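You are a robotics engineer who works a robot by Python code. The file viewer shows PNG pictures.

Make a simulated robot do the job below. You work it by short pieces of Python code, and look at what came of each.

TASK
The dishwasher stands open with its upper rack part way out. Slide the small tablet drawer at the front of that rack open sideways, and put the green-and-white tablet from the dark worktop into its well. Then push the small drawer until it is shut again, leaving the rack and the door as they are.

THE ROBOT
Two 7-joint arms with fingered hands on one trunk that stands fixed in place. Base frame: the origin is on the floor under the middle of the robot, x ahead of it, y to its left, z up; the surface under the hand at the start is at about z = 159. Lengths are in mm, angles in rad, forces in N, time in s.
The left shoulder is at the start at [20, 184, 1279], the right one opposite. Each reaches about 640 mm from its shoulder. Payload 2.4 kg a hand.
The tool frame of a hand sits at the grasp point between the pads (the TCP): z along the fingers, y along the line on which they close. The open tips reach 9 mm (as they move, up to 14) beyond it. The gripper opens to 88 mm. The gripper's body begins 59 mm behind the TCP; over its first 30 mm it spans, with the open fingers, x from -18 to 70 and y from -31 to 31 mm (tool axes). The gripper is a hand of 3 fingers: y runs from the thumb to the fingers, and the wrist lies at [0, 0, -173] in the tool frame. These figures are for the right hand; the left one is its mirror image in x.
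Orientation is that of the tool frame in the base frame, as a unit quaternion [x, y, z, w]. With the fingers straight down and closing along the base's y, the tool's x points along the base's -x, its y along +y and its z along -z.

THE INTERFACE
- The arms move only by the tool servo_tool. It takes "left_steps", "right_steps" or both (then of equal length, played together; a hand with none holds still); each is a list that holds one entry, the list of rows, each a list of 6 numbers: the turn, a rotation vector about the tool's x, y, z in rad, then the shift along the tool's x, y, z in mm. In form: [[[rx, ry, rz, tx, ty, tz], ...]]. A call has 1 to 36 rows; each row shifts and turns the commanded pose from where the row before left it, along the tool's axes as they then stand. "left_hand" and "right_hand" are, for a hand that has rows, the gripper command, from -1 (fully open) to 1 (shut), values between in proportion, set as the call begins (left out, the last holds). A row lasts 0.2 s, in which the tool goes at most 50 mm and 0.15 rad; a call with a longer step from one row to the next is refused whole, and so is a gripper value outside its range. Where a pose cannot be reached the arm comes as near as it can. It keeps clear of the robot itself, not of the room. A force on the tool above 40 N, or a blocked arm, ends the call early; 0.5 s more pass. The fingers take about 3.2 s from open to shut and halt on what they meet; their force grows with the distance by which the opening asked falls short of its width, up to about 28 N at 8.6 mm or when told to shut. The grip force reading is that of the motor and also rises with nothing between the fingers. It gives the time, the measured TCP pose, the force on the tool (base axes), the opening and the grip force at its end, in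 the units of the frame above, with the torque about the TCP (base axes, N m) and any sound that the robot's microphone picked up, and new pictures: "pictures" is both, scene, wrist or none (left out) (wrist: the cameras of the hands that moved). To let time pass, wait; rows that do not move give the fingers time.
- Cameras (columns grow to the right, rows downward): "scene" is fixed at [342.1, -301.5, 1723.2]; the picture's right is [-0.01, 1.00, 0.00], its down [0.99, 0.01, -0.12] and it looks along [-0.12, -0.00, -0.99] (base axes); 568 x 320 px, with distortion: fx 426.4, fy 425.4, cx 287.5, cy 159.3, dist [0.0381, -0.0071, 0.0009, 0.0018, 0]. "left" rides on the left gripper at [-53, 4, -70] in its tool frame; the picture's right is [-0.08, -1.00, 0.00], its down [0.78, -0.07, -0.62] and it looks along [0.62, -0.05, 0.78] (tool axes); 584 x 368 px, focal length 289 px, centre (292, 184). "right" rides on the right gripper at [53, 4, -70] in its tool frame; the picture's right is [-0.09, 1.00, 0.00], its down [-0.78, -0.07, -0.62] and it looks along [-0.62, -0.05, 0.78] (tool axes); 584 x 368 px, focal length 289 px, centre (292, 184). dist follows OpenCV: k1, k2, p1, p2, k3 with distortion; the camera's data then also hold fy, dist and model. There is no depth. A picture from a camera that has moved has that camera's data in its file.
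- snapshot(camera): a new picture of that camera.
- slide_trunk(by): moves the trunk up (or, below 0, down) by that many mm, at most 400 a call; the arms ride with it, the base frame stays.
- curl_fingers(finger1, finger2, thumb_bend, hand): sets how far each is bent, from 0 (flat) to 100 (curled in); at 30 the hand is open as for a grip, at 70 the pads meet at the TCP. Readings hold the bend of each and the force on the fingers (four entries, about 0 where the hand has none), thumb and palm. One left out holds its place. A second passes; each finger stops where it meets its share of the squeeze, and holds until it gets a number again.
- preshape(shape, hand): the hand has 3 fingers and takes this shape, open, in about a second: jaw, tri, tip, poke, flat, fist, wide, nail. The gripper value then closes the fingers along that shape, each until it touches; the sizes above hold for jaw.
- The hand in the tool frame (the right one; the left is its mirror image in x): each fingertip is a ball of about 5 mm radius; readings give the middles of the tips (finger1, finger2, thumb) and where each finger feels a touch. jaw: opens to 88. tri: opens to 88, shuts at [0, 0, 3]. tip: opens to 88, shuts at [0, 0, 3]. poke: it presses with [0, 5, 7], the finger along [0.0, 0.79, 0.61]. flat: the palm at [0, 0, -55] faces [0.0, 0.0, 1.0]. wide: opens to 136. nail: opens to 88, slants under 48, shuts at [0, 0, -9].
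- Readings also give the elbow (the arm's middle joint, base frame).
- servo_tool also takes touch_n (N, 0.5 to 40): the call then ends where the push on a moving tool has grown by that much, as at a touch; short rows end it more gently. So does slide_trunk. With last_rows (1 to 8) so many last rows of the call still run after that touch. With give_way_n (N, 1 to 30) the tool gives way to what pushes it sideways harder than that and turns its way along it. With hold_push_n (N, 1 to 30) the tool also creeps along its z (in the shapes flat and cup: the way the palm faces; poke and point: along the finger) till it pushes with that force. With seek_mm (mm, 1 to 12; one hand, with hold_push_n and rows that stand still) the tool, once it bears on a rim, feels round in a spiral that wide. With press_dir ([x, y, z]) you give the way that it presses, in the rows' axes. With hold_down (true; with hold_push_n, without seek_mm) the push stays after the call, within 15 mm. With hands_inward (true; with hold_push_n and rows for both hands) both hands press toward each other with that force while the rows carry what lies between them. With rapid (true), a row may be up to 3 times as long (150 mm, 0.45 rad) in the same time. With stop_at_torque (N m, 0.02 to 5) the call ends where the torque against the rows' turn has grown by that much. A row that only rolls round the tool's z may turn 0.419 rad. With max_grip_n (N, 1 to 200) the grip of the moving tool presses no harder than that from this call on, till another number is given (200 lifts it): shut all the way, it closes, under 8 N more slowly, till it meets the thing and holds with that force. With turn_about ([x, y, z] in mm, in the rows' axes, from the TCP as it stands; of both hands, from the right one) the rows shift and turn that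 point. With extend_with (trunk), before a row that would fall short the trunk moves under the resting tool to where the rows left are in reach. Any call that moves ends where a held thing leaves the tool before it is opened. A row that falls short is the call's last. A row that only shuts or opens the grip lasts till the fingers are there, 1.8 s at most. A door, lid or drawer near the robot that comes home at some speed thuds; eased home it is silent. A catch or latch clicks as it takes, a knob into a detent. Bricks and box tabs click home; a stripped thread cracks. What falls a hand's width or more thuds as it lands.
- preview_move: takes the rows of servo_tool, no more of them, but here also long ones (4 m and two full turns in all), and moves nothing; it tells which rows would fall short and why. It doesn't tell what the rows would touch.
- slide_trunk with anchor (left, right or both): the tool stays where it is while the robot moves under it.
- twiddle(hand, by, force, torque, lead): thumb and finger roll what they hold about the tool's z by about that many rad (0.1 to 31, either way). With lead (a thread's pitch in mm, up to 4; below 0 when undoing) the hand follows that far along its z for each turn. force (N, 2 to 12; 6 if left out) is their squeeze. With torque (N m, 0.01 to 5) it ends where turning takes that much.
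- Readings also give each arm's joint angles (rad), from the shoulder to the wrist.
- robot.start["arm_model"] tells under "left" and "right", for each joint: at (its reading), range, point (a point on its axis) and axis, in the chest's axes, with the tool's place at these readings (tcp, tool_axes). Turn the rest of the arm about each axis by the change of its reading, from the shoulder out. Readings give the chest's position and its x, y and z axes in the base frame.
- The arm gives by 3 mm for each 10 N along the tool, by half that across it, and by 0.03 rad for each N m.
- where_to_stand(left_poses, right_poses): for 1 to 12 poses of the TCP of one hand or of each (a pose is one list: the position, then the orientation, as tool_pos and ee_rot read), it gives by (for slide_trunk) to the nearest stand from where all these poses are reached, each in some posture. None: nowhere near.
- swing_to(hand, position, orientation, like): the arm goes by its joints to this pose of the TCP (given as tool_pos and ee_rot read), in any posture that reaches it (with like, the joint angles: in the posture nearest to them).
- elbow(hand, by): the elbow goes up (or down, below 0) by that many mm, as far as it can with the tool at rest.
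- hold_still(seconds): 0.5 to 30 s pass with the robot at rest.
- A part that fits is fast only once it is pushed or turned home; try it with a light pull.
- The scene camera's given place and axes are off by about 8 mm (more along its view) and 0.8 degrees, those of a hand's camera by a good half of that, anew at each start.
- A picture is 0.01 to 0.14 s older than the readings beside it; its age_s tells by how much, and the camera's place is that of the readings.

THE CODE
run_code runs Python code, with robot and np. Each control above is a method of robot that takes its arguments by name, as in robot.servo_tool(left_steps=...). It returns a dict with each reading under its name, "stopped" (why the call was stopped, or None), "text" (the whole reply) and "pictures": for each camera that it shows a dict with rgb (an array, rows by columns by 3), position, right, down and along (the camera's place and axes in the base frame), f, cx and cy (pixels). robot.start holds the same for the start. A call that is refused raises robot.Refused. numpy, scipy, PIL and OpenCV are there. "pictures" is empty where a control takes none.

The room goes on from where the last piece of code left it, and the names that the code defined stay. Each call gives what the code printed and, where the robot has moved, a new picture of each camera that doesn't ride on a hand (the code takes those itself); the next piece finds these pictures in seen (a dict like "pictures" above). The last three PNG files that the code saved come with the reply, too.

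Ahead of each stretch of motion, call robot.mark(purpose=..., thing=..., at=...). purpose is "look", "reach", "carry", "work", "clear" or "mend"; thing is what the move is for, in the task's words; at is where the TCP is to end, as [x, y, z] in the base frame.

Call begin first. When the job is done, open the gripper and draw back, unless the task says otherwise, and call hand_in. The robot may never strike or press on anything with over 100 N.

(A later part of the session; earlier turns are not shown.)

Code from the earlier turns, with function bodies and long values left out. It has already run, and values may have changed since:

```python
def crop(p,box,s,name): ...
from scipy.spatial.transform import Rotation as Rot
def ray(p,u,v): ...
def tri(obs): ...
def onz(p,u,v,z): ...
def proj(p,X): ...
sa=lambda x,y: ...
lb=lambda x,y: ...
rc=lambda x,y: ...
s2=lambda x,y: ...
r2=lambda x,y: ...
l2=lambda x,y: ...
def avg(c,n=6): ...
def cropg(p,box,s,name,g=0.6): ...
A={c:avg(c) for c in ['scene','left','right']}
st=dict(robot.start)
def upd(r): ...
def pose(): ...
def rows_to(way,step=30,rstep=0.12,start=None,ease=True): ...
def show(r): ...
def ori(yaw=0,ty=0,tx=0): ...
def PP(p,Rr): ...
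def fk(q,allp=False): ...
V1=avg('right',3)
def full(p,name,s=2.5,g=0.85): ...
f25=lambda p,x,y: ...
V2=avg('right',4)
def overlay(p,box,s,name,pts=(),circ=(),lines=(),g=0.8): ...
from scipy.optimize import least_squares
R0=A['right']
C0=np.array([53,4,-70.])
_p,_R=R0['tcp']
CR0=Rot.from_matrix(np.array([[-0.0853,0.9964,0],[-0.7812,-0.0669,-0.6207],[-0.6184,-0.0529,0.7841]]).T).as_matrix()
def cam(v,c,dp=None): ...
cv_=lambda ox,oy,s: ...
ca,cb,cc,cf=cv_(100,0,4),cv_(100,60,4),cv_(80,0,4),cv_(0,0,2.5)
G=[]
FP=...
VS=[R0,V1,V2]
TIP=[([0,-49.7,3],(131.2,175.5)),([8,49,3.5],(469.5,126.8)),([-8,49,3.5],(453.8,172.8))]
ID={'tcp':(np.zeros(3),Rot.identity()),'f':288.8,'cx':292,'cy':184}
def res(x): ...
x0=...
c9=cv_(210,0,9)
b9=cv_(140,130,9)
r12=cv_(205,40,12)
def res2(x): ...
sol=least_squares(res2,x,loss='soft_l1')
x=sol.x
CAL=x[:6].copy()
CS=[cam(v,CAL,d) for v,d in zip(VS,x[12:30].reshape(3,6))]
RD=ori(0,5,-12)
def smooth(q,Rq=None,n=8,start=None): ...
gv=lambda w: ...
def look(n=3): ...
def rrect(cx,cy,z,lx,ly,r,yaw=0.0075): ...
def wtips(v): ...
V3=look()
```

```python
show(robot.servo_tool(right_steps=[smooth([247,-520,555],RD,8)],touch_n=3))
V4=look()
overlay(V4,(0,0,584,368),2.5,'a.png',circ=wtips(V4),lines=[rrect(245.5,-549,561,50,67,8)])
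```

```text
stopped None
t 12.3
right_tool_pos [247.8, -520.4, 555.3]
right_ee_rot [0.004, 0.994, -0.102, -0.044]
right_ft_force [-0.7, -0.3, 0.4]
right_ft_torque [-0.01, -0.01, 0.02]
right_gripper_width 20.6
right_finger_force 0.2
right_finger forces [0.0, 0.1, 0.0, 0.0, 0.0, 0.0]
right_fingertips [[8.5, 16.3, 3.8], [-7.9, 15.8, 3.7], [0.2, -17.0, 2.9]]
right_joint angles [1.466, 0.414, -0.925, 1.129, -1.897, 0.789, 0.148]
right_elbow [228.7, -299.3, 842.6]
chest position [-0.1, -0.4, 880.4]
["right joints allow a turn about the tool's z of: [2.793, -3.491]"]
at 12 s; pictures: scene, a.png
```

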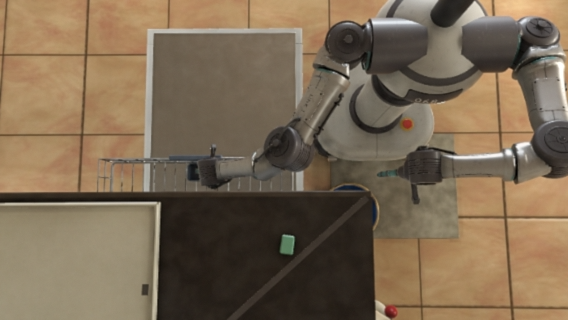

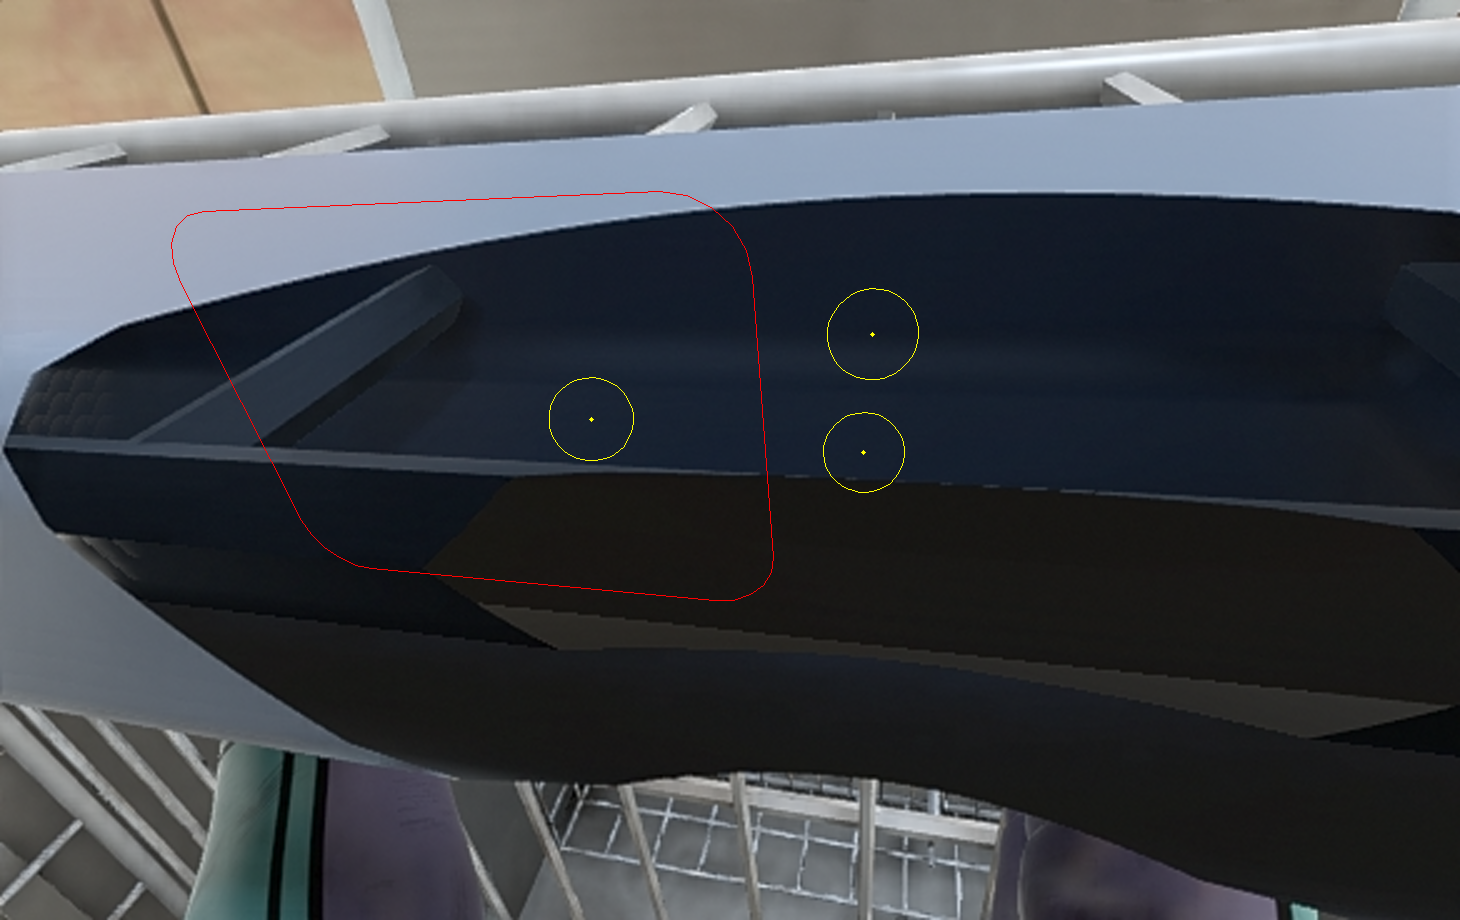

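```python
robot.mark(purpose="work",thing="small tablet drawer",at=[248,-580,555])
show(robot.servo_tool(right_steps=[rows_to([([248,-532,555.3],None)],step=3)+rows_to([([248.3,-580,555.3],None)],step=4.5,start=(np.array([248,-532,555.3]),pose()[1]))],touch_n=5))
sc=avg('scene',2); cropg(sc,(140,130,260,200),10,'a.png',0.7)
```

```text
stopped None
t 15.8
right_tool_pos [249.1, -579.8, 555.3]
right_ee_rot [0.004, 0.994, -0.102, -0.044]
right_ft_force [0.2, 2.2, -0.2]
right_ft_torque [0.03, 0.02, 0.03]
right_gripper_width 20.8
right_finger_force 0.2
right_finger forces [1.2, 1.6, 0.0, 0.1, 0.0, 0.0]
right_fingertips [[7.6, 16.0, 3.9], [-7.9, 15.8, 3.7], [0.2, -17.0, 2.9]]
right_joint angles [1.168, 0.752, -0.956, 0.375, -1.96, 1.03, 0.485]
right_elbow [161.5, -364.6, 801.3]
chest position [-0.1, -0.4, 880.4]
['right_touch: [[8.0, 12.1, 4.3], [-9.1, 11.7, 3.8], -]', "right joints allow a turn about the tool's z of: [2.443, -3.665]"]
at 16 s; pictures: scene, a.png
```

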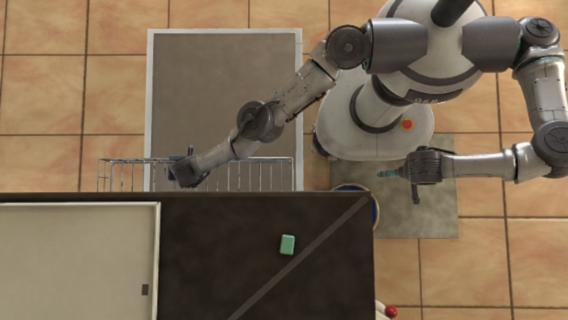

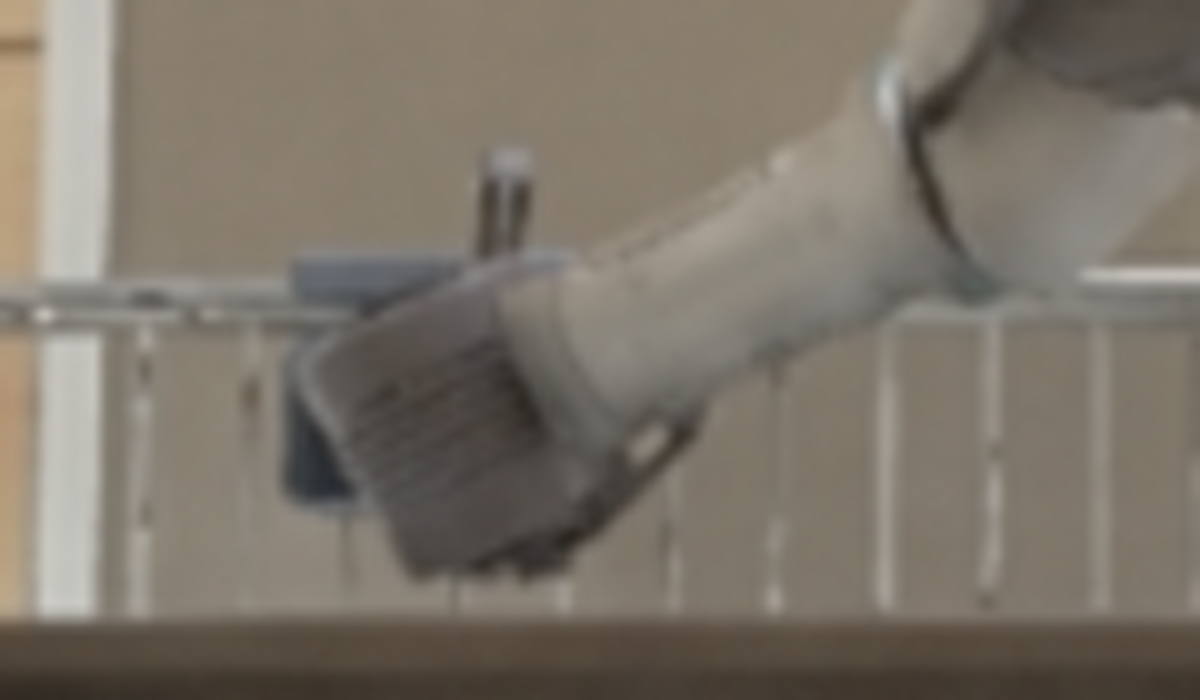

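```python
rows=rows_to([([249,-606,559],ori(0,4,-22))],step=2.5)
print(robot.preview_move(right_steps=[rows])['text'])
show(robot.servo_tool(right_steps=[rows],touch_n=2.5))
sc=avg('scene',2); cropg(sc,(140,130,260,200),10,'a.png',0.7)
p,Rr=pose(); print([p+Rr.apply(t) for t in st['right_fingertips']])
```

```text
every row is in reach
right fingertips at the last pose, as now bent (base frame): [[240.0, -592.0, 551.0], [256.0, -593.0, 549.0], [248.0, -623.0, 563.0]]
stopped None
t 18.5
right_tool_pos [246.4, -607.4, 559.0]
right_ee_rot [0.007, 0.981, -0.191, -0.034]
right_ft_force [0.4, 1.9, -1.3]
right_ft_torque [0.0, 0.01, -0.02]
right_gripper_width 21.5
right_finger_force 0.1
right_finger forces [1.0, 1.8, 0.0, 0.0, 0.0, 0.1]
right_fingertips [[7.6, 16.0, 3.9], [-7.6, 16.3, 2.9], [0.2, -17.0, 2.9]]
right_joint angles [1.183, 0.7, -1.004, 0.494, -1.953, 0.836, 0.473]
right_elbow [169.0, -353.1, 801.8]
chest position [0.1, -0.4, 880.4]
['right_touch: [[6.8, 11.3, 5.0], [-8.9, 13.1, 4.2], -]', "right joints allow a turn about the tool's z of: [2.443, -3.491]"]
[array([ 238.56, -593.83,  549.88]), array([ 253.79, -593.58,  549.72]), array([ 245.99, -624.24,  562.71])]
at 18 s; pictures: scene, a.png
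```

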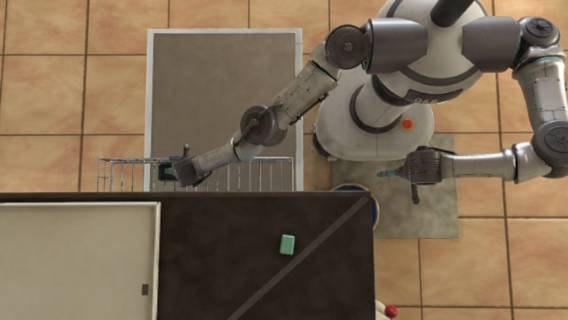

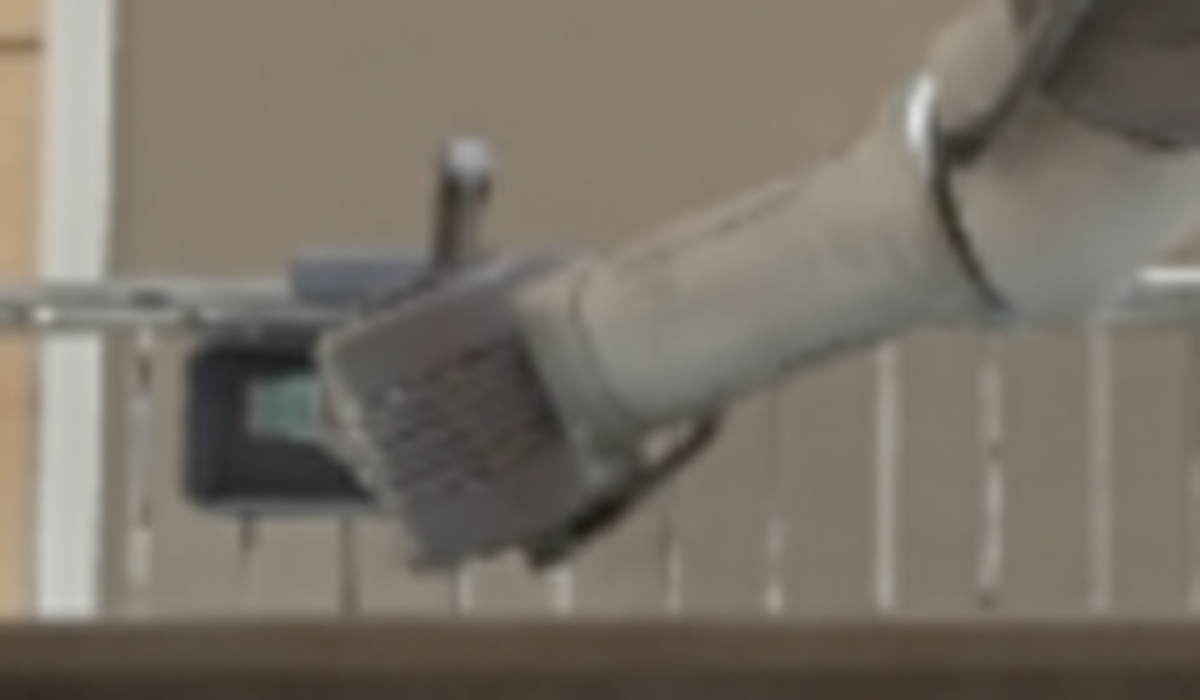

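```python
rows=rows_to([([247,-635,564.5],ori(0,3.5,-31))],step=2.5)
print(robot.preview_move(right_steps=[rows])['text'])
show(robot.servo_tool(right_steps=[rows],touch_n=2.5))
sc=avg('scene',2); cropg(sc,(120,130,240,200),10,'a.png',0.7)
p,Rr=pose(); print([p+Rr.apply(t) for t in st['right_fingertips']])
```

```text
every row is in reach
right fingertips at the last pose, as now bent (base frame): [[241.0, -622.0, 554.0], [257.0, -622.0, 553.0], [249.0, -650.0, 571.0]]
stopped stopped in row 6 (right hand): the force on the tool changed by as much as was asked; the commanded pose now lies on the row's line, as far along as the tool got
t 20.1
right_tool_pos [248.9, -614.8, 558.9]
right_ee_rot [0.007, 0.975, -0.219, -0.034]
right_ft_force [-1.1, 4.2, -1.1]
right_ft_torque [0.01, -0.01, 0.04]
right_gripper_width 21.3
right_finger_force 0.1
right_finger forces [1.2, 2.2, 0.0, 0.0, 0.1, 0.0]
right_fingertips [[7.6, 16.0, 3.9], [-7.6, 16.3, 2.9], [0.2, -17.0, 2.9]]
right_joint angles [1.148, 0.707, -1.03, 0.45, -1.96, 0.801, 0.529]
right_elbow [165.2, -355.5, 797.1]
chest position [-0.1, -0.4, 880.4]
['right_touch: [[7.1, 12.0, 5.3], [-7.9, 12.8, 5.0], -]', "right joints allow a turn about the tool's z of: [2.443, -3.665]", "stopped in row 6 (right hand): the force on the tool changed by as much as was asked; the commanded pose now lies on the row's line, as far along as the tool got"]
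[array([ 241.03, -601.78,  549.02]), array([ 256.26, -601.52,  548.83]), array([ 248.52, -631.4 ,  563.57])]
at 20 s; pictures: scene, a.png
```

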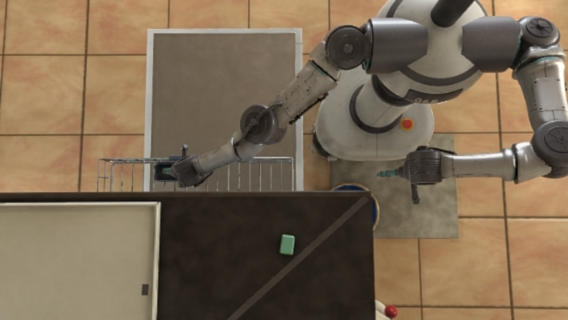

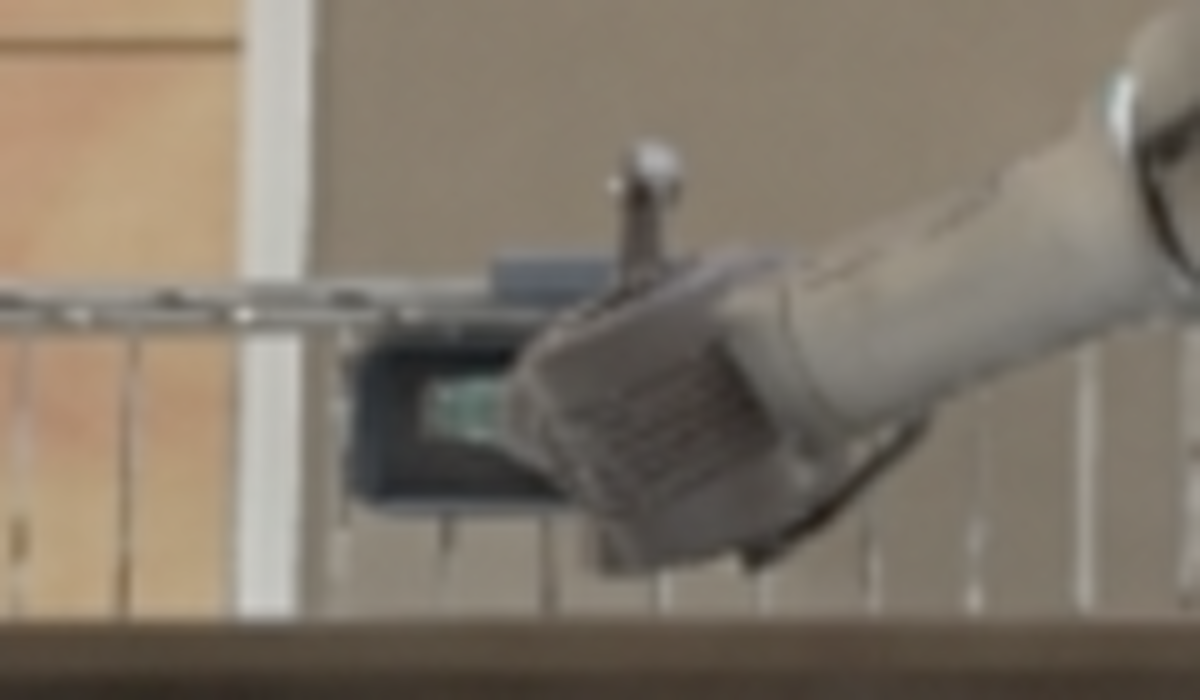

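```python
robot.mark(purpose="clear",thing="small tablet drawer",at=[250,-600,615])
show(robot.servo_tool(right_steps=[smooth([250,-600,615],ori(0,3,-20),5)]))
V5=look()
overlay(V5,(0,0,584,368),2.5,'a.png',circ=wtips(V5),lines=[rrect(246,-639.5,561,50,67,8)])
cropg(V5,(130,20,310,160),8,'b.png',0.75)
```

```text
stopped None
t 21.6
right_tool_pos [248.3, -599.2, 616.5]
right_ee_rot [0.003, 0.984, -0.179, -0.024]
right_ft_force [-0.3, -0.5, -0.3]
right_ft_torque [-0.03, 0.02, 0.01]
right_gripper_width 21.1
right_finger_force 0.1
right_finger forces [0.0, 0.0, 0.1, 0.0, 0.0, 0.1]
right_fingertips [[8.4, 16.4, 4.2], [-7.6, 16.3, 2.9], [0.2, -17.0, 2.9]]
right_joint angles [1.501, 0.586, -1.084, 0.885, -1.951, 0.841, 0.209]
right_elbow [201.8, -338.1, 854.0]
chest position [-0.1, -0.5, 880.4]
["right joints allow a turn about the tool's z of: [2.793, -3.491]"]
at 22 s; pictures: scene, a.png, b.png
```

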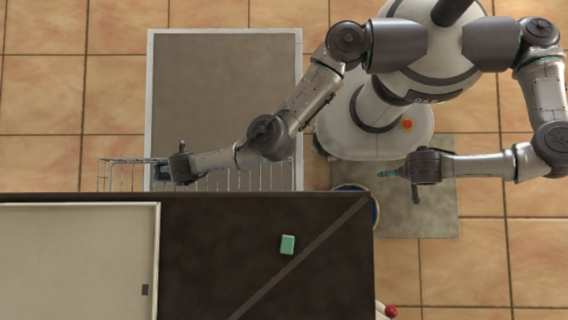

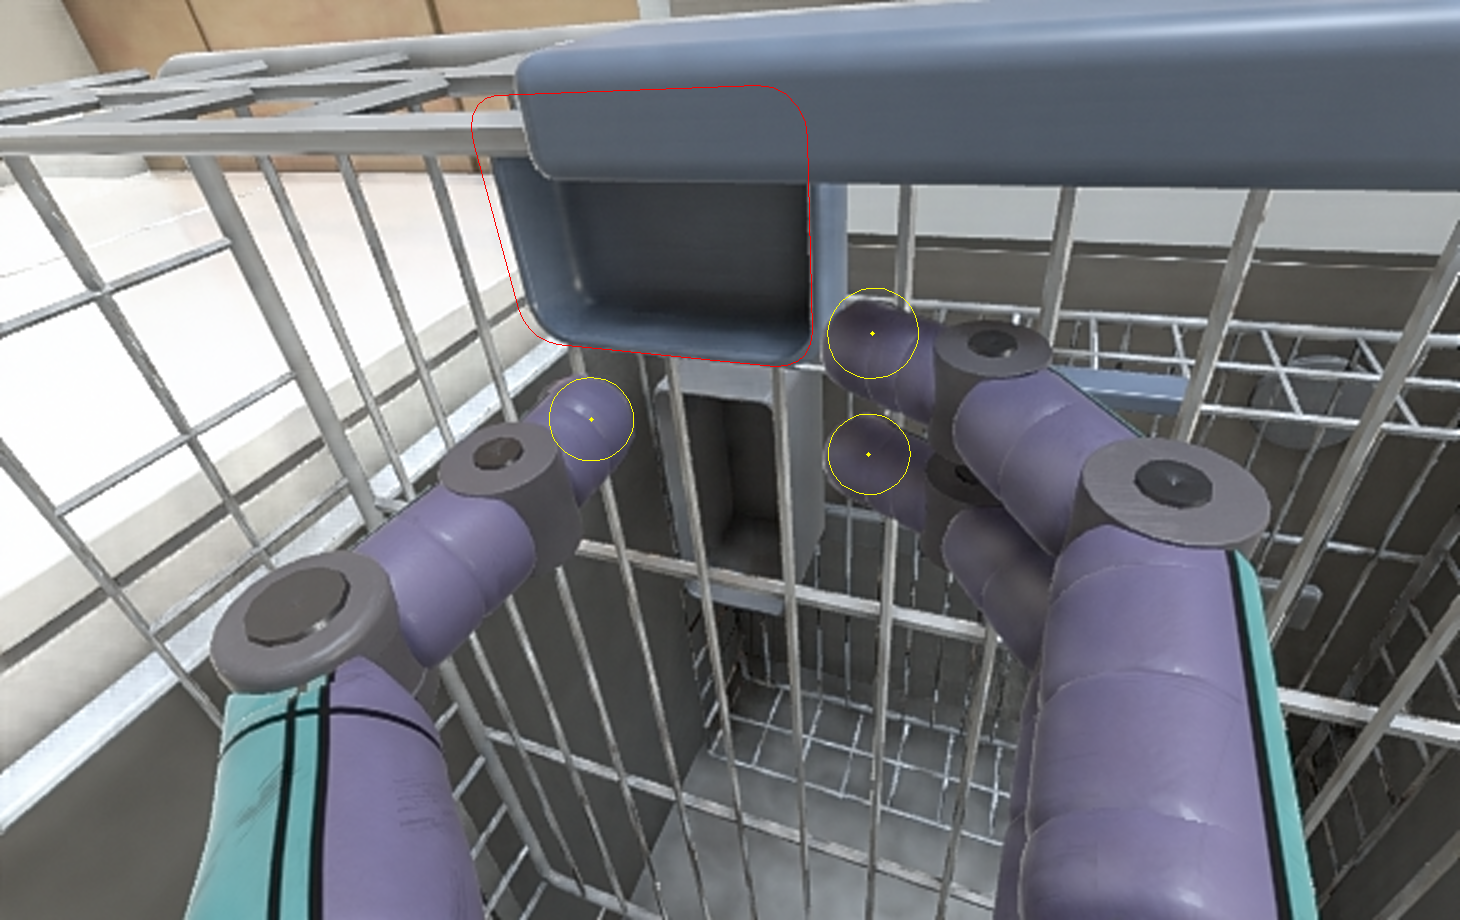

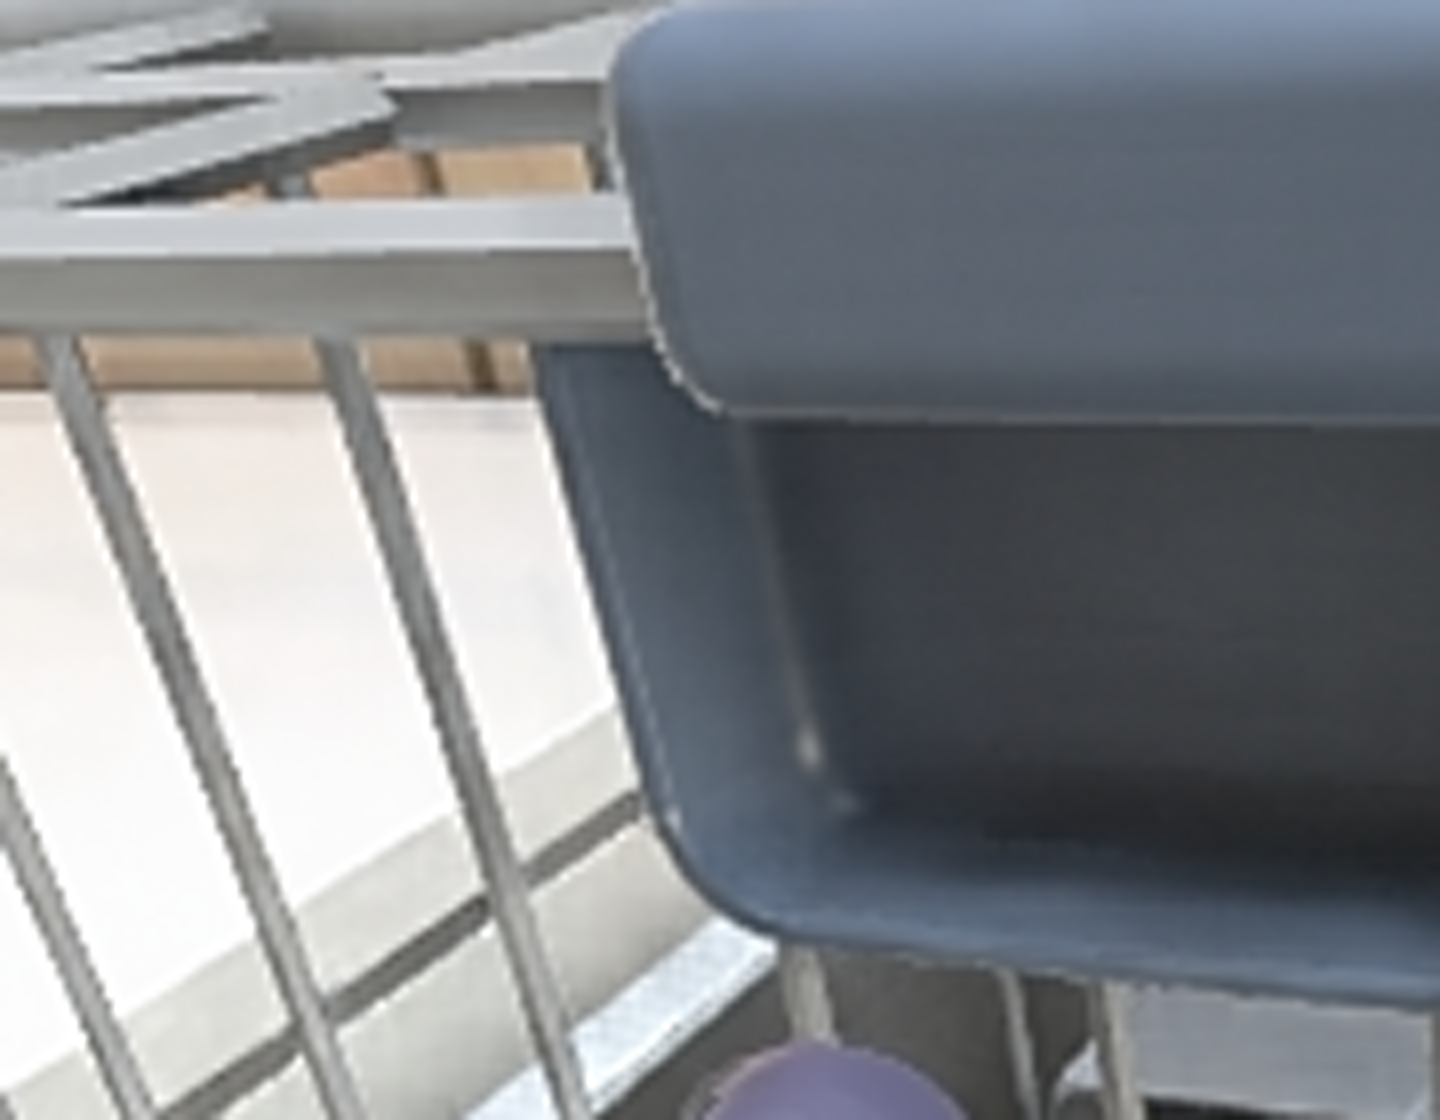

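```python
print('near inner rim V1',onz(CS[1],*b9(850,308),561),onz(CS[1],*b9(600,324),561))
for z in (535,538,541,544): print('near outer bottom',onz(CS[1],*b9(700,196),z),' +y outer bottom V5',onz(V5,*cf(847,240),z))
print('V5 rim',onz(V5,*cf(813,250),561),onz(V5,*cf(513,240),561),onz(V5,*cf(680,358),561),onz(V5,*cf(680,347),561))
print('L0',[onz(*lb(*xy),565) for xy in [(560,262),(560,275),(450,573),(450,587),(340,385),(730,430)]])
print('scene',[onz(*sa(*xy),561) for xy in [(570,315),(570,335),(570,558),(570,578),(385,450),(735,450)]])
RT=Rot.from_euler('z',-7,degrees=True)*ori(0,1,-8)
robot.mark(purpose="reach",thing="green-and-white tablet",at=[408,-306,918])
p,Rr=pose()
def curve(pts,Rq,n,start=None):
    p,Rr=start if start is not None else pose(); C=np.array([p]+[np.array(a,float) for a in pts]); m=len(C)-1
    from math import comb
    rv=(Rr.inv()*Rq).as_rotvec(); u=np.arange(1,n+1)/n; s=0.65*(1-np.cos(np.pi*u))/2+0.35*u
    return rows_to([(sum(comb(m,i)*t**i*(1-t)**(m-i)*C[i] for i in range(m+1)),Rr*Rot.from_rotvec(rv*t)) for t in s],step=49,rstep=.149,start=(p,Rr))
rows=curve([[225,-545,700],[232,-430,810]],RT,10)
print(robot.preview_move(right_steps=[rows])['text'])
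```

```text
near inner rim V1 [ 226.87 -525.13  561.  ] [ 226.83 -555.27  561.  ]
near outer bottom [ 225.5  -548.44  535.  ]  +y outer bottom V5 [ 253.9  -605.75  535.  ]
near outer bottom [ 223.75 -547.36  538.  ]  +y outer bottom V5 [ 252.88 -605.02  538.  ]
near outer bottom [ 222.   -546.29  541.  ]  +y outer bottom V5 [ 251.85 -604.29  541.  ]
near outer bottom [ 220.25 -545.22  544.  ]  +y outer bottom V5 [ 250.83 -603.56  544.  ]
V5 rim [ 247.06 -605.47  561.  ] [ 248.1  -669.49  561.  ] [ 271.32 -634.47  561.  ] [ 268.76 -634.13  561.  ]
L0 [array([ 265.96, -537.48,  565.  ]), array([ 264.18, -538.66,  565.  ]), array([ 219.76, -548.17,  565.  ]), array([ 217.64, -549.52,  565.  ]), array([ 245.79, -512.4 ,  565.  ]), array([ 244.79, -581.33,  565.  ])]
scene [array([ 207.59, -541.79,  561.  ]), array([ 211.54, -541.67,  561.  ]), array([ 255.36, -540.26,  561.  ]), array([ 259.27, -540.14,  561.  ]), array([ 234.39, -576.99,  561.  ]), array([ 234.01, -508.76,  561.  ])]
every row is in reach
right fingertips at the last pose, as now bent (base frame): [[227.0, -414.0, 804.0], [242.0, -416.0, 805.0], [230.0, -447.0, 810.0]]
at 22 s; pictures: scene
```

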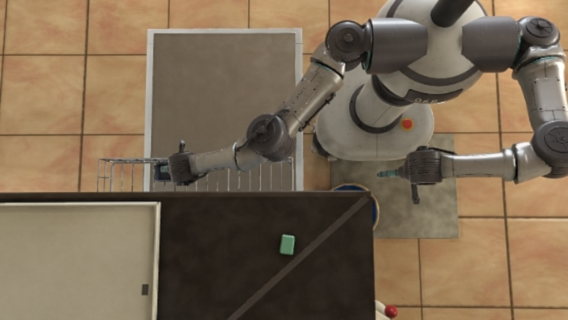

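```python
r=robot.servo_tool(right_steps=[rows],right_hand=gv(44)); show(r)
assert r['stopped'] is None
r=robot.slide_trunk(by=170); show(r)
V6=look(); full(V6,'a.png')
print(proj(V6,[408,-306,920]))
```

```text
stopped None
t 24.0
right_tool_pos [231.3, -430.3, 810.6]
right_ee_rot [0.062, 0.996, -0.068, -0.011]
right_ft_force [-0.2, -0.4, -0.2]
right_ft_torque [0.02, -0.02, -0.04]
right_gripper_width 44.1
right_finger_force 0.0
right_finger forces [0.1, 0.0, 0.0, 0.0, 0.1, 0.0]
right_fingertips [[8.2, 26.5, 4.8], [-8.0, 26.8, 3.4], [0.5, -27.4, 2.9]]
right_joint angles [2.176, -0.098, -1.407, 1.803, -2.178, 1.225, 0.112]
right_elbow [216.6, -185.5, 1015.2]
chest position [-0.3, -1.4, 881.0]
["right joints allow a turn about the tool's z of: [2.967, -3.491]"]
stopped None
t 26.5
right_tool_pos [232.1, -430.4, 980.4]
right_ee_rot [0.062, 0.996, -0.068, -0.011]
right_ft_force [0.8, 0.1, 0.5]
right_ft_torque [0.0, 0.0, 0.01]
right_gripper_width 44.1
right_finger_force 0.1
right_finger forces [0.1, 0.0, 0.0, 0.0, 0.0, 0.0]
right_fingertips [[8.2, 26.5, 4.8], [-8.0, 26.8, 3.4], [0.5, -27.4, 2.9]]
right_joint angles [2.178, -0.094, -1.405, 1.796, -2.182, 1.227, 0.117]
right_elbow [221.9, -186.2, 1184.8]
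chest position [-1.5, -0.6, 1049.7]
[527.71 311.83]
at 27 s; pictures: scene, a.png
```

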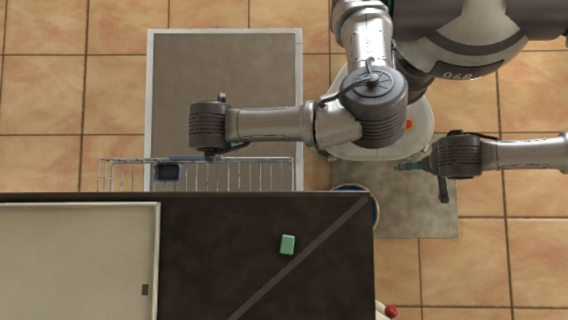

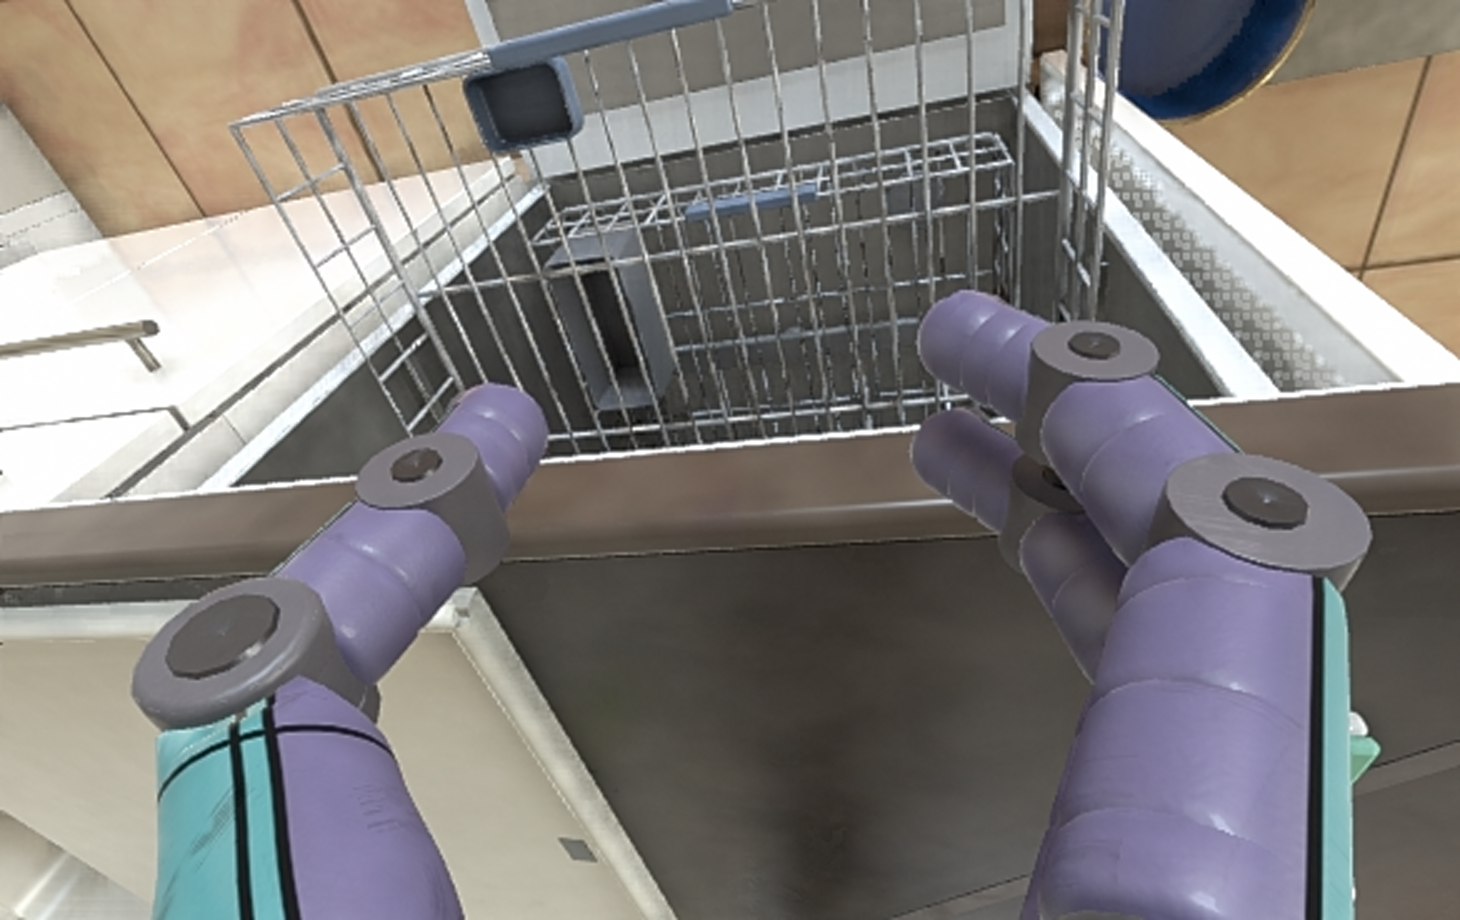

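```python
r0=lambda x,y:(CS[0],x*584/1368-.5,y*584/1368-.5)
print('mark',tri([r0(578,645),f25(V6,577,850)]))
print('sink corner',tri([r0(564,481),f25(V6,470,592)]))
t20=cv_(385,215,20)
print('tablet corner',tri([(CS[0],*t20(625,345)),f25(V6,1380,750)]))
for z in (905,910,915,920):
    print(z,[onz(CS[0],*t20(*xy),z) for xy in [(335,350),(622,355),(495,622),(230,612)]])
print('edge',onz(V6,*cf(700,553),900),onz(*r0(700,452),900))
overlay(V6,(160,0,260,80),12,'b.png',lines=[rrect(247,-637.5,561,48,65,8)])
rows=curve([[350,-350,985],[398,-310,962]],RT,9)
print(robot.preview_move(right_steps=[rows+rows_to([([410,-308,910],RT)],start=(np.array([398,-310,962.]),RT))])['text'])
```

```text
mark (array([ 495.44, -567.64,  910.71]), [0.5, 0.5])
sink corner (array([ 332.47, -547.21,  907.62]), [0.7, 0.7])
tablet corner (array([ 401.05, -290.52,  914.15]), [0.6, 0.6])
905 [array([ 409.66, -307.79,  905.  ]), array([ 411.94, -285.42,  905.  ]), array([ 443.36, -290.08,  905.  ]), array([ 440.48, -311.72,  905.  ])]
910 [array([ 404.05, -310.04,  910.  ]), array([ 406.3 , -288.03,  910.  ]), array([ 437.22, -292.61,  910.  ]), array([ 434.38, -313.9 ,  910.  ])]
915 [array([ 398.45, -312.29,  915.  ]), array([ 400.66, -290.64,  915.  ]), array([ 431.07, -295.15,  915.  ]), array([ 428.29, -316.09,  915.  ])]
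920 [array([ 392.85, -314.54,  920.  ]), array([ 395.01, -293.25,  920.  ]), array([ 424.92, -297.68,  920.  ]), array([ 422.19, -318.28,  920.  ])]
edge [ 328.55 -472.34  900.  ] [ 321.36 -462.77  900.  ]
every row is in reach
right fingertips at the last pose, as now bent (base frame): [[406.0, -281.0, 902.0], [421.0, -283.0, 902.0], [407.0, -336.0, 910.0]]
at 27 s; pictures: scene, b.png
```

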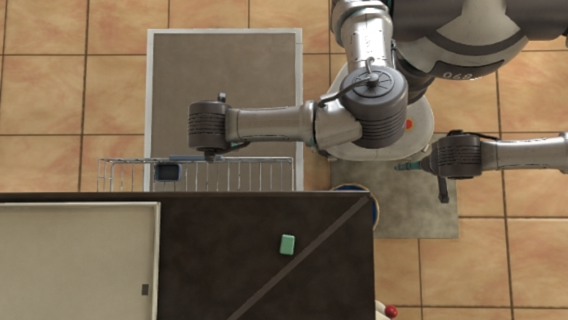

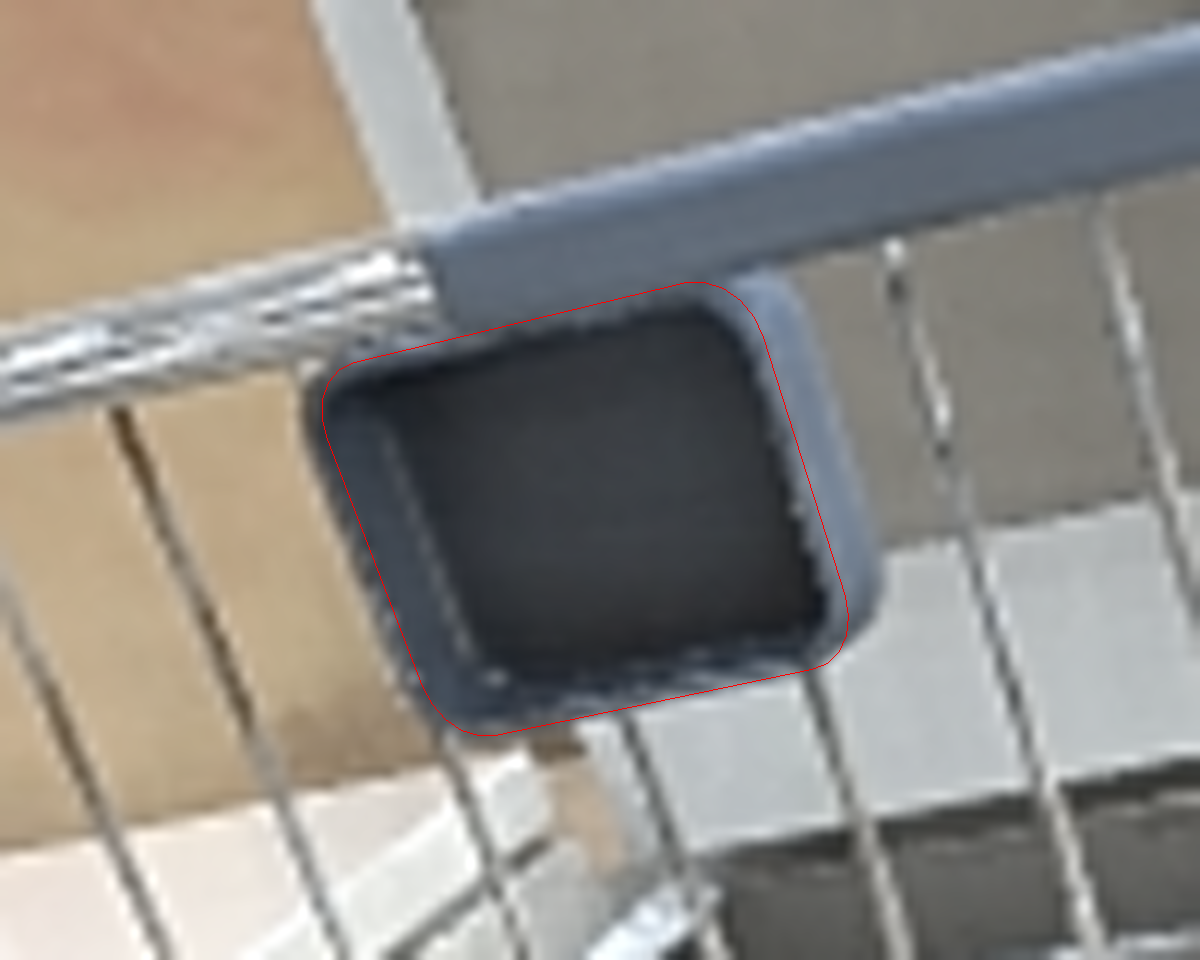

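```python
robot.mark(purpose="reach",thing="green-and-white tablet",at=[413,-304,912])
rows=curve([[355,-335,990],[405,-302,952]],RT,9)
show(robot.servo_tool(right_steps=[rows]))
V7=look()
overlay(V7,(0,0,584,368),2.5,'a.png',circ=wtips(V7),lines=[rrect(413,-304,916,35,25,2,np.radians(-7))])
cropg(V7,(220,30,380,180),7,'b.png',0.85)
```

```text
stopped None
t 28.8
right_tool_pos [405.3, -301.5, 951.5]
right_ee_rot [0.062, 0.996, -0.069, -0.012]
right_ft_force [-0.3, 1.2, 1.0]
right_ft_torque [0.02, 0.0, -0.03]
right_gripper_width 44.1
right_finger_force 0.0
right_finger forces [0.0, 0.1, 0.1, 0.1, 0.0, 0.0]
right_fingertips [[8.2, 26.5, 4.8], [-8.0, 26.8, 3.4], [0.5, -27.4, 2.9]]
right_joint angles [1.923, -0.323, -1.269, 1.206, -2.066, 1.449, 0.883]
right_elbow [243.2, -132.1, 1124.2]
chest position [-1.5, -0.4, 1049.7]
["right joints allow a turn about the tool's z of: [2.094, -4.189]"]
at 29 s; pictures: scene, a.png, b.png
```

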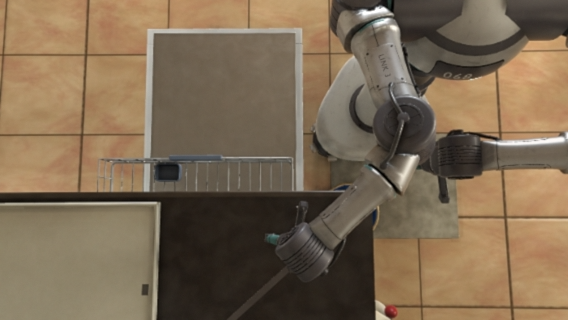

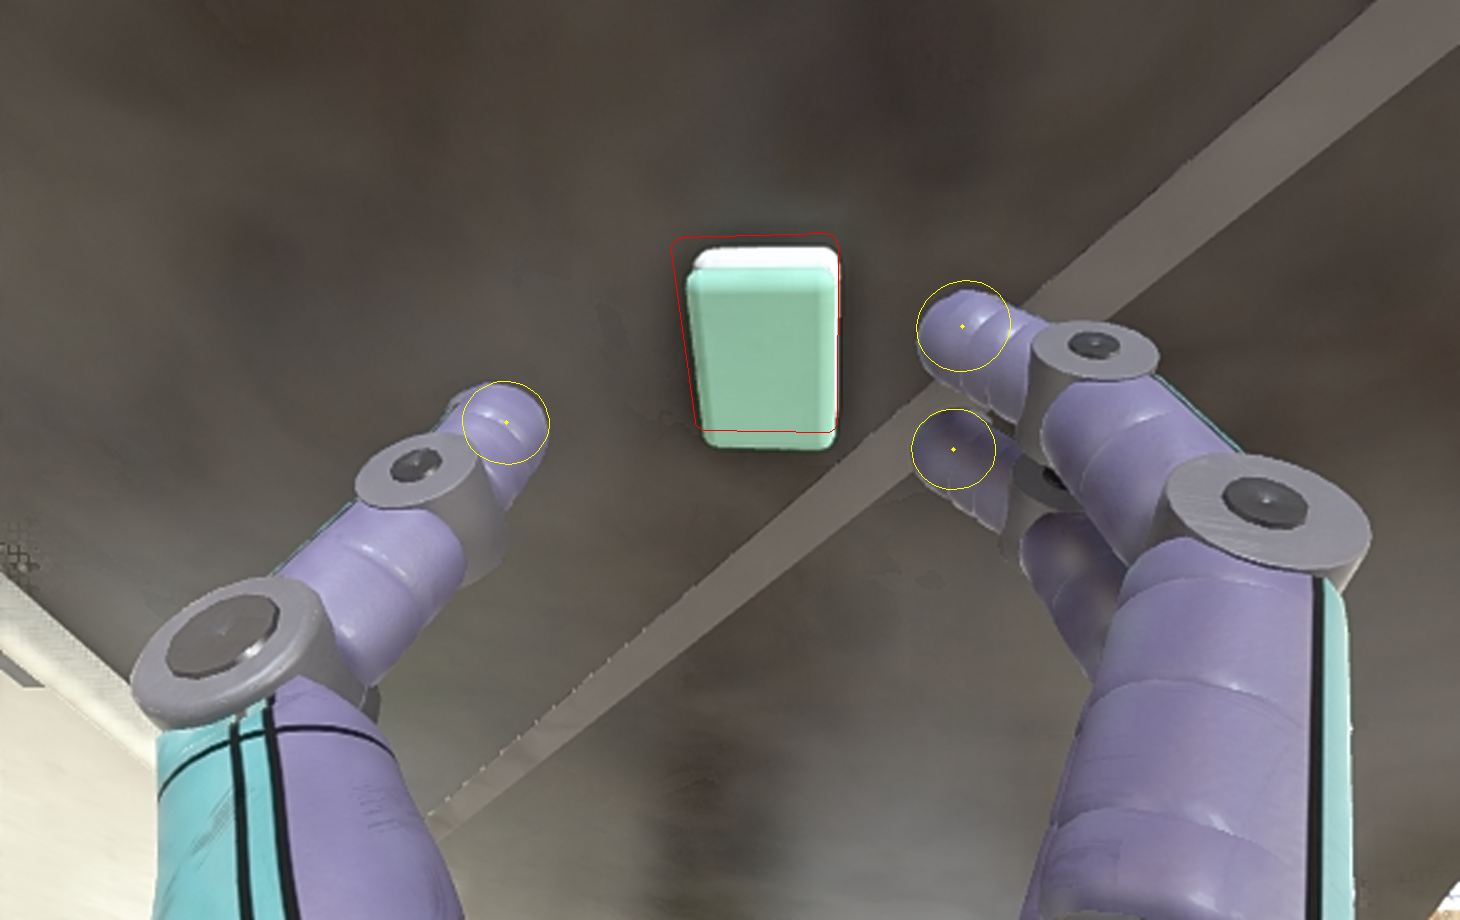

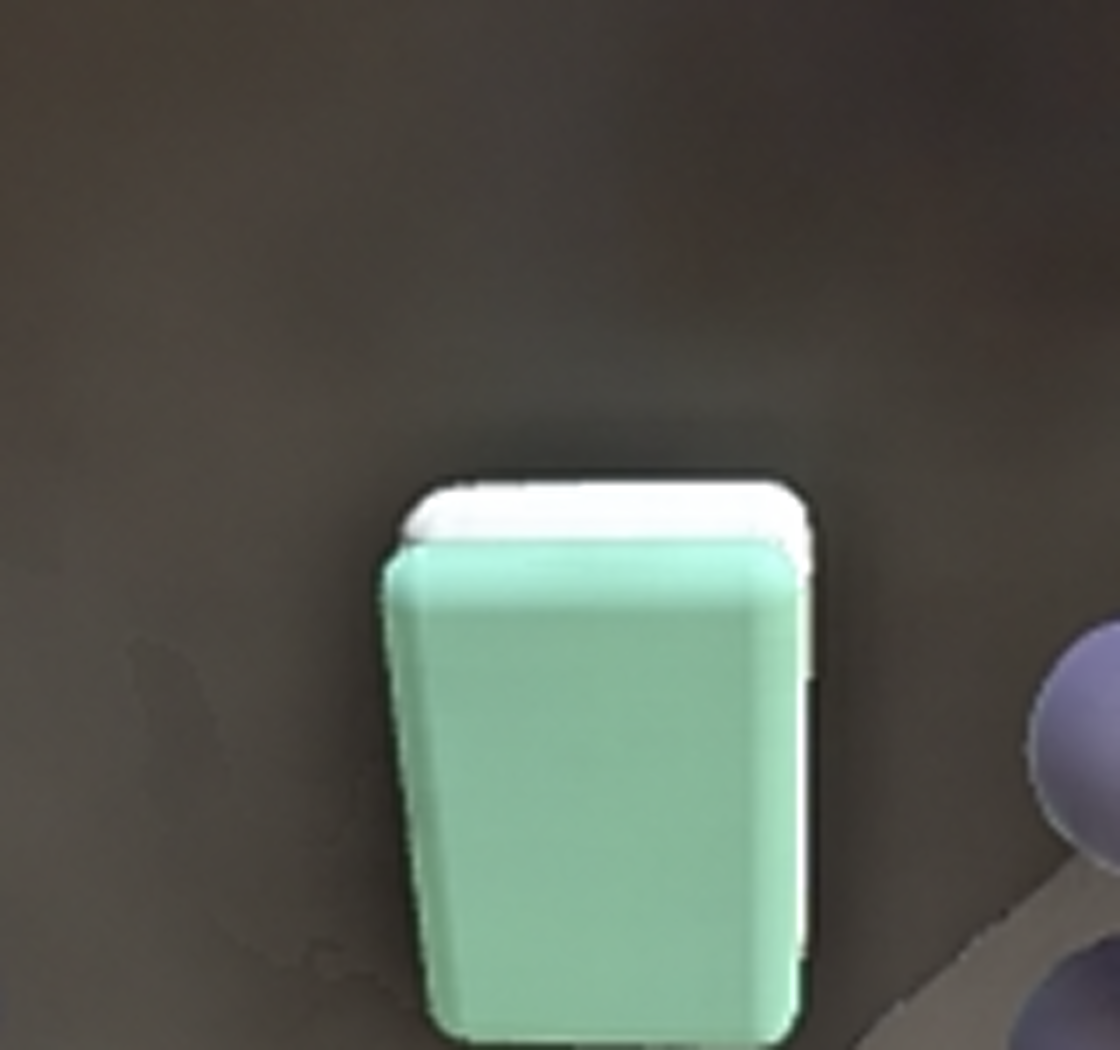

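```python
t7=cv_(220,30,7)
print('near top mid',tri([(V7,*t7(584,604)),(CS[0],*t20(470,366))]))
print('far top mid',tri([(V7,*t7(613,1044)),(CS[0],*t20(360,618))]))
print('near bottom mid',tri([(V7,*t7(615,482)),(CS[0],*t20(425,215))]))
for z in (908,911,914):
    c=[onz(V7,*t7(*xy),z) for xy in [(384,610),(430,1000),(799,610),(799,1000),(613,1045),(590,565)]]
    print(z,np.array(c),np.degrees(np.arctan2(*(c[1]-c[0])[[1,0]])),np.degrees(np.arctan2(*(c[3]-c[2])[[1,0]])))
# worktop height from the stripe on it
for z in (890,895,900,905):
    a,b=onz(V7,*cf(1100,270),z),onz(V7,*cf(600,690),z); d=(b-a)/np.linalg.norm(b-a)
    print(z,[round(float(np.cross(d,q-a)[2]),1) for q in (onz(*r0(850,640),z),onz(*r0(1010,550),z),onz(V6,*cf(1420,765),z))])
```

```text
near top mid (array([ 404.13, -301.89,  913.65]), [1.5, 1.5])
far top mid (array([ 433.76, -305.56,  913.71]), [1.8, 1.8])
near bottom mid (array([ 402.64, -301.32,  899.25]), [1.5, 1.5])
908 [[ 406.37 -316.2   908.  ]
 [ 434.75 -319.96  908.  ]
 [ 409.81 -291.65  908.  ]
 [ 437.31 -294.95  908.  ]
 [ 439.76 -308.    908.  ]
 [ 405.34 -303.3   908.  ]] -7.547077299638196 -6.844739671698717
911 [[ 405.14 -315.28  911.  ]
 [ 432.76 -318.93  911.  ]
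 [ 408.49 -291.38  911.  ]
 [ 435.25 -294.59  911.  ]
 [ 437.63 -307.3   911.  ]
 [ 404.14 -302.73  911.  ]] -7.547077299638121 -6.84473967169866
914 [[ 403.91 -314.35  914.  ]
 [ 430.77 -317.91  914.  ]
 [ 407.17 -291.12  914.  ]
 [ 433.2  -294.24  914.  ]
 [ 435.51 -306.6   914.  ]
 [ 402.94 -302.15  914.  ]] -7.54707729963825 -6.8447396716986
890 [11.4, 8.4, 15.3]
895 [7.7, 4.8, 8.5]
900 [4.0, 1.1, 1.7]
905 [0.2, -2.6, -5.1]
at 29 s; pictures: none, as the robot has not moved
```

```python
RG=Rot.from_euler('z',-7.2,degrees=True)*ori(0,1,-5)
robot.mark(purpose="reach",thing="green-and-white tablet",at=[418.5,-304,912.3])
show(robot.servo_tool(right_steps=[curve([[417,-303.6,932],[418.5,-303.8,912.3]],RG,8)],right_hand=gv(36),touch_n=2.5))
V8=look()
overlay(V8,(130,60,450,280),4,'a.png',circ=wtips(V8),lines=[rrect(418.5,-304.2,913,33.5,23.5,2,np.radians(-7.2)),rrect(418.5,-304.2,900.5,33.5,23.5,2,np.radians(-7.2))])
print([w[0] for w in wtips(V8)])
```

```text
stopped None
t 31.0
right_tool_pos [417.6, -304.3, 912.1]
right_ee_rot [0.063, 0.997, -0.045, -0.013]
right_ft_force [0.2, 0.3, 0.6]
right_ft_torque [-0.02, 0.04, -0.04]
right_gripper_width 36.5
right_finger_force 0.1
right_finger forces [0.0, 0.0, 0.1, 0.1, 0.0, 0.1]
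right_fingertips [[8.3, 23.3, 2.6], [-7.7, 23.3, 2.1], [0.4, -23.7, 3.1]]
right_joint angles [1.836, -0.248, -1.225, 1.107, -2.016, 1.405, 0.918]
right_elbow [253.2, -150.0, 1104.1]
chest position [-1.5, -0.5, 1049.7]
["right joints allow a turn about the tool's z of: [2.094, -4.189]"]
[array([ 412.19, -280.46,  907.55]), array([ 428.07, -282.44,  907.72]), array([ 414.16, -327.94,  911.19])]
at 31 s; pictures: scene, a.png
```

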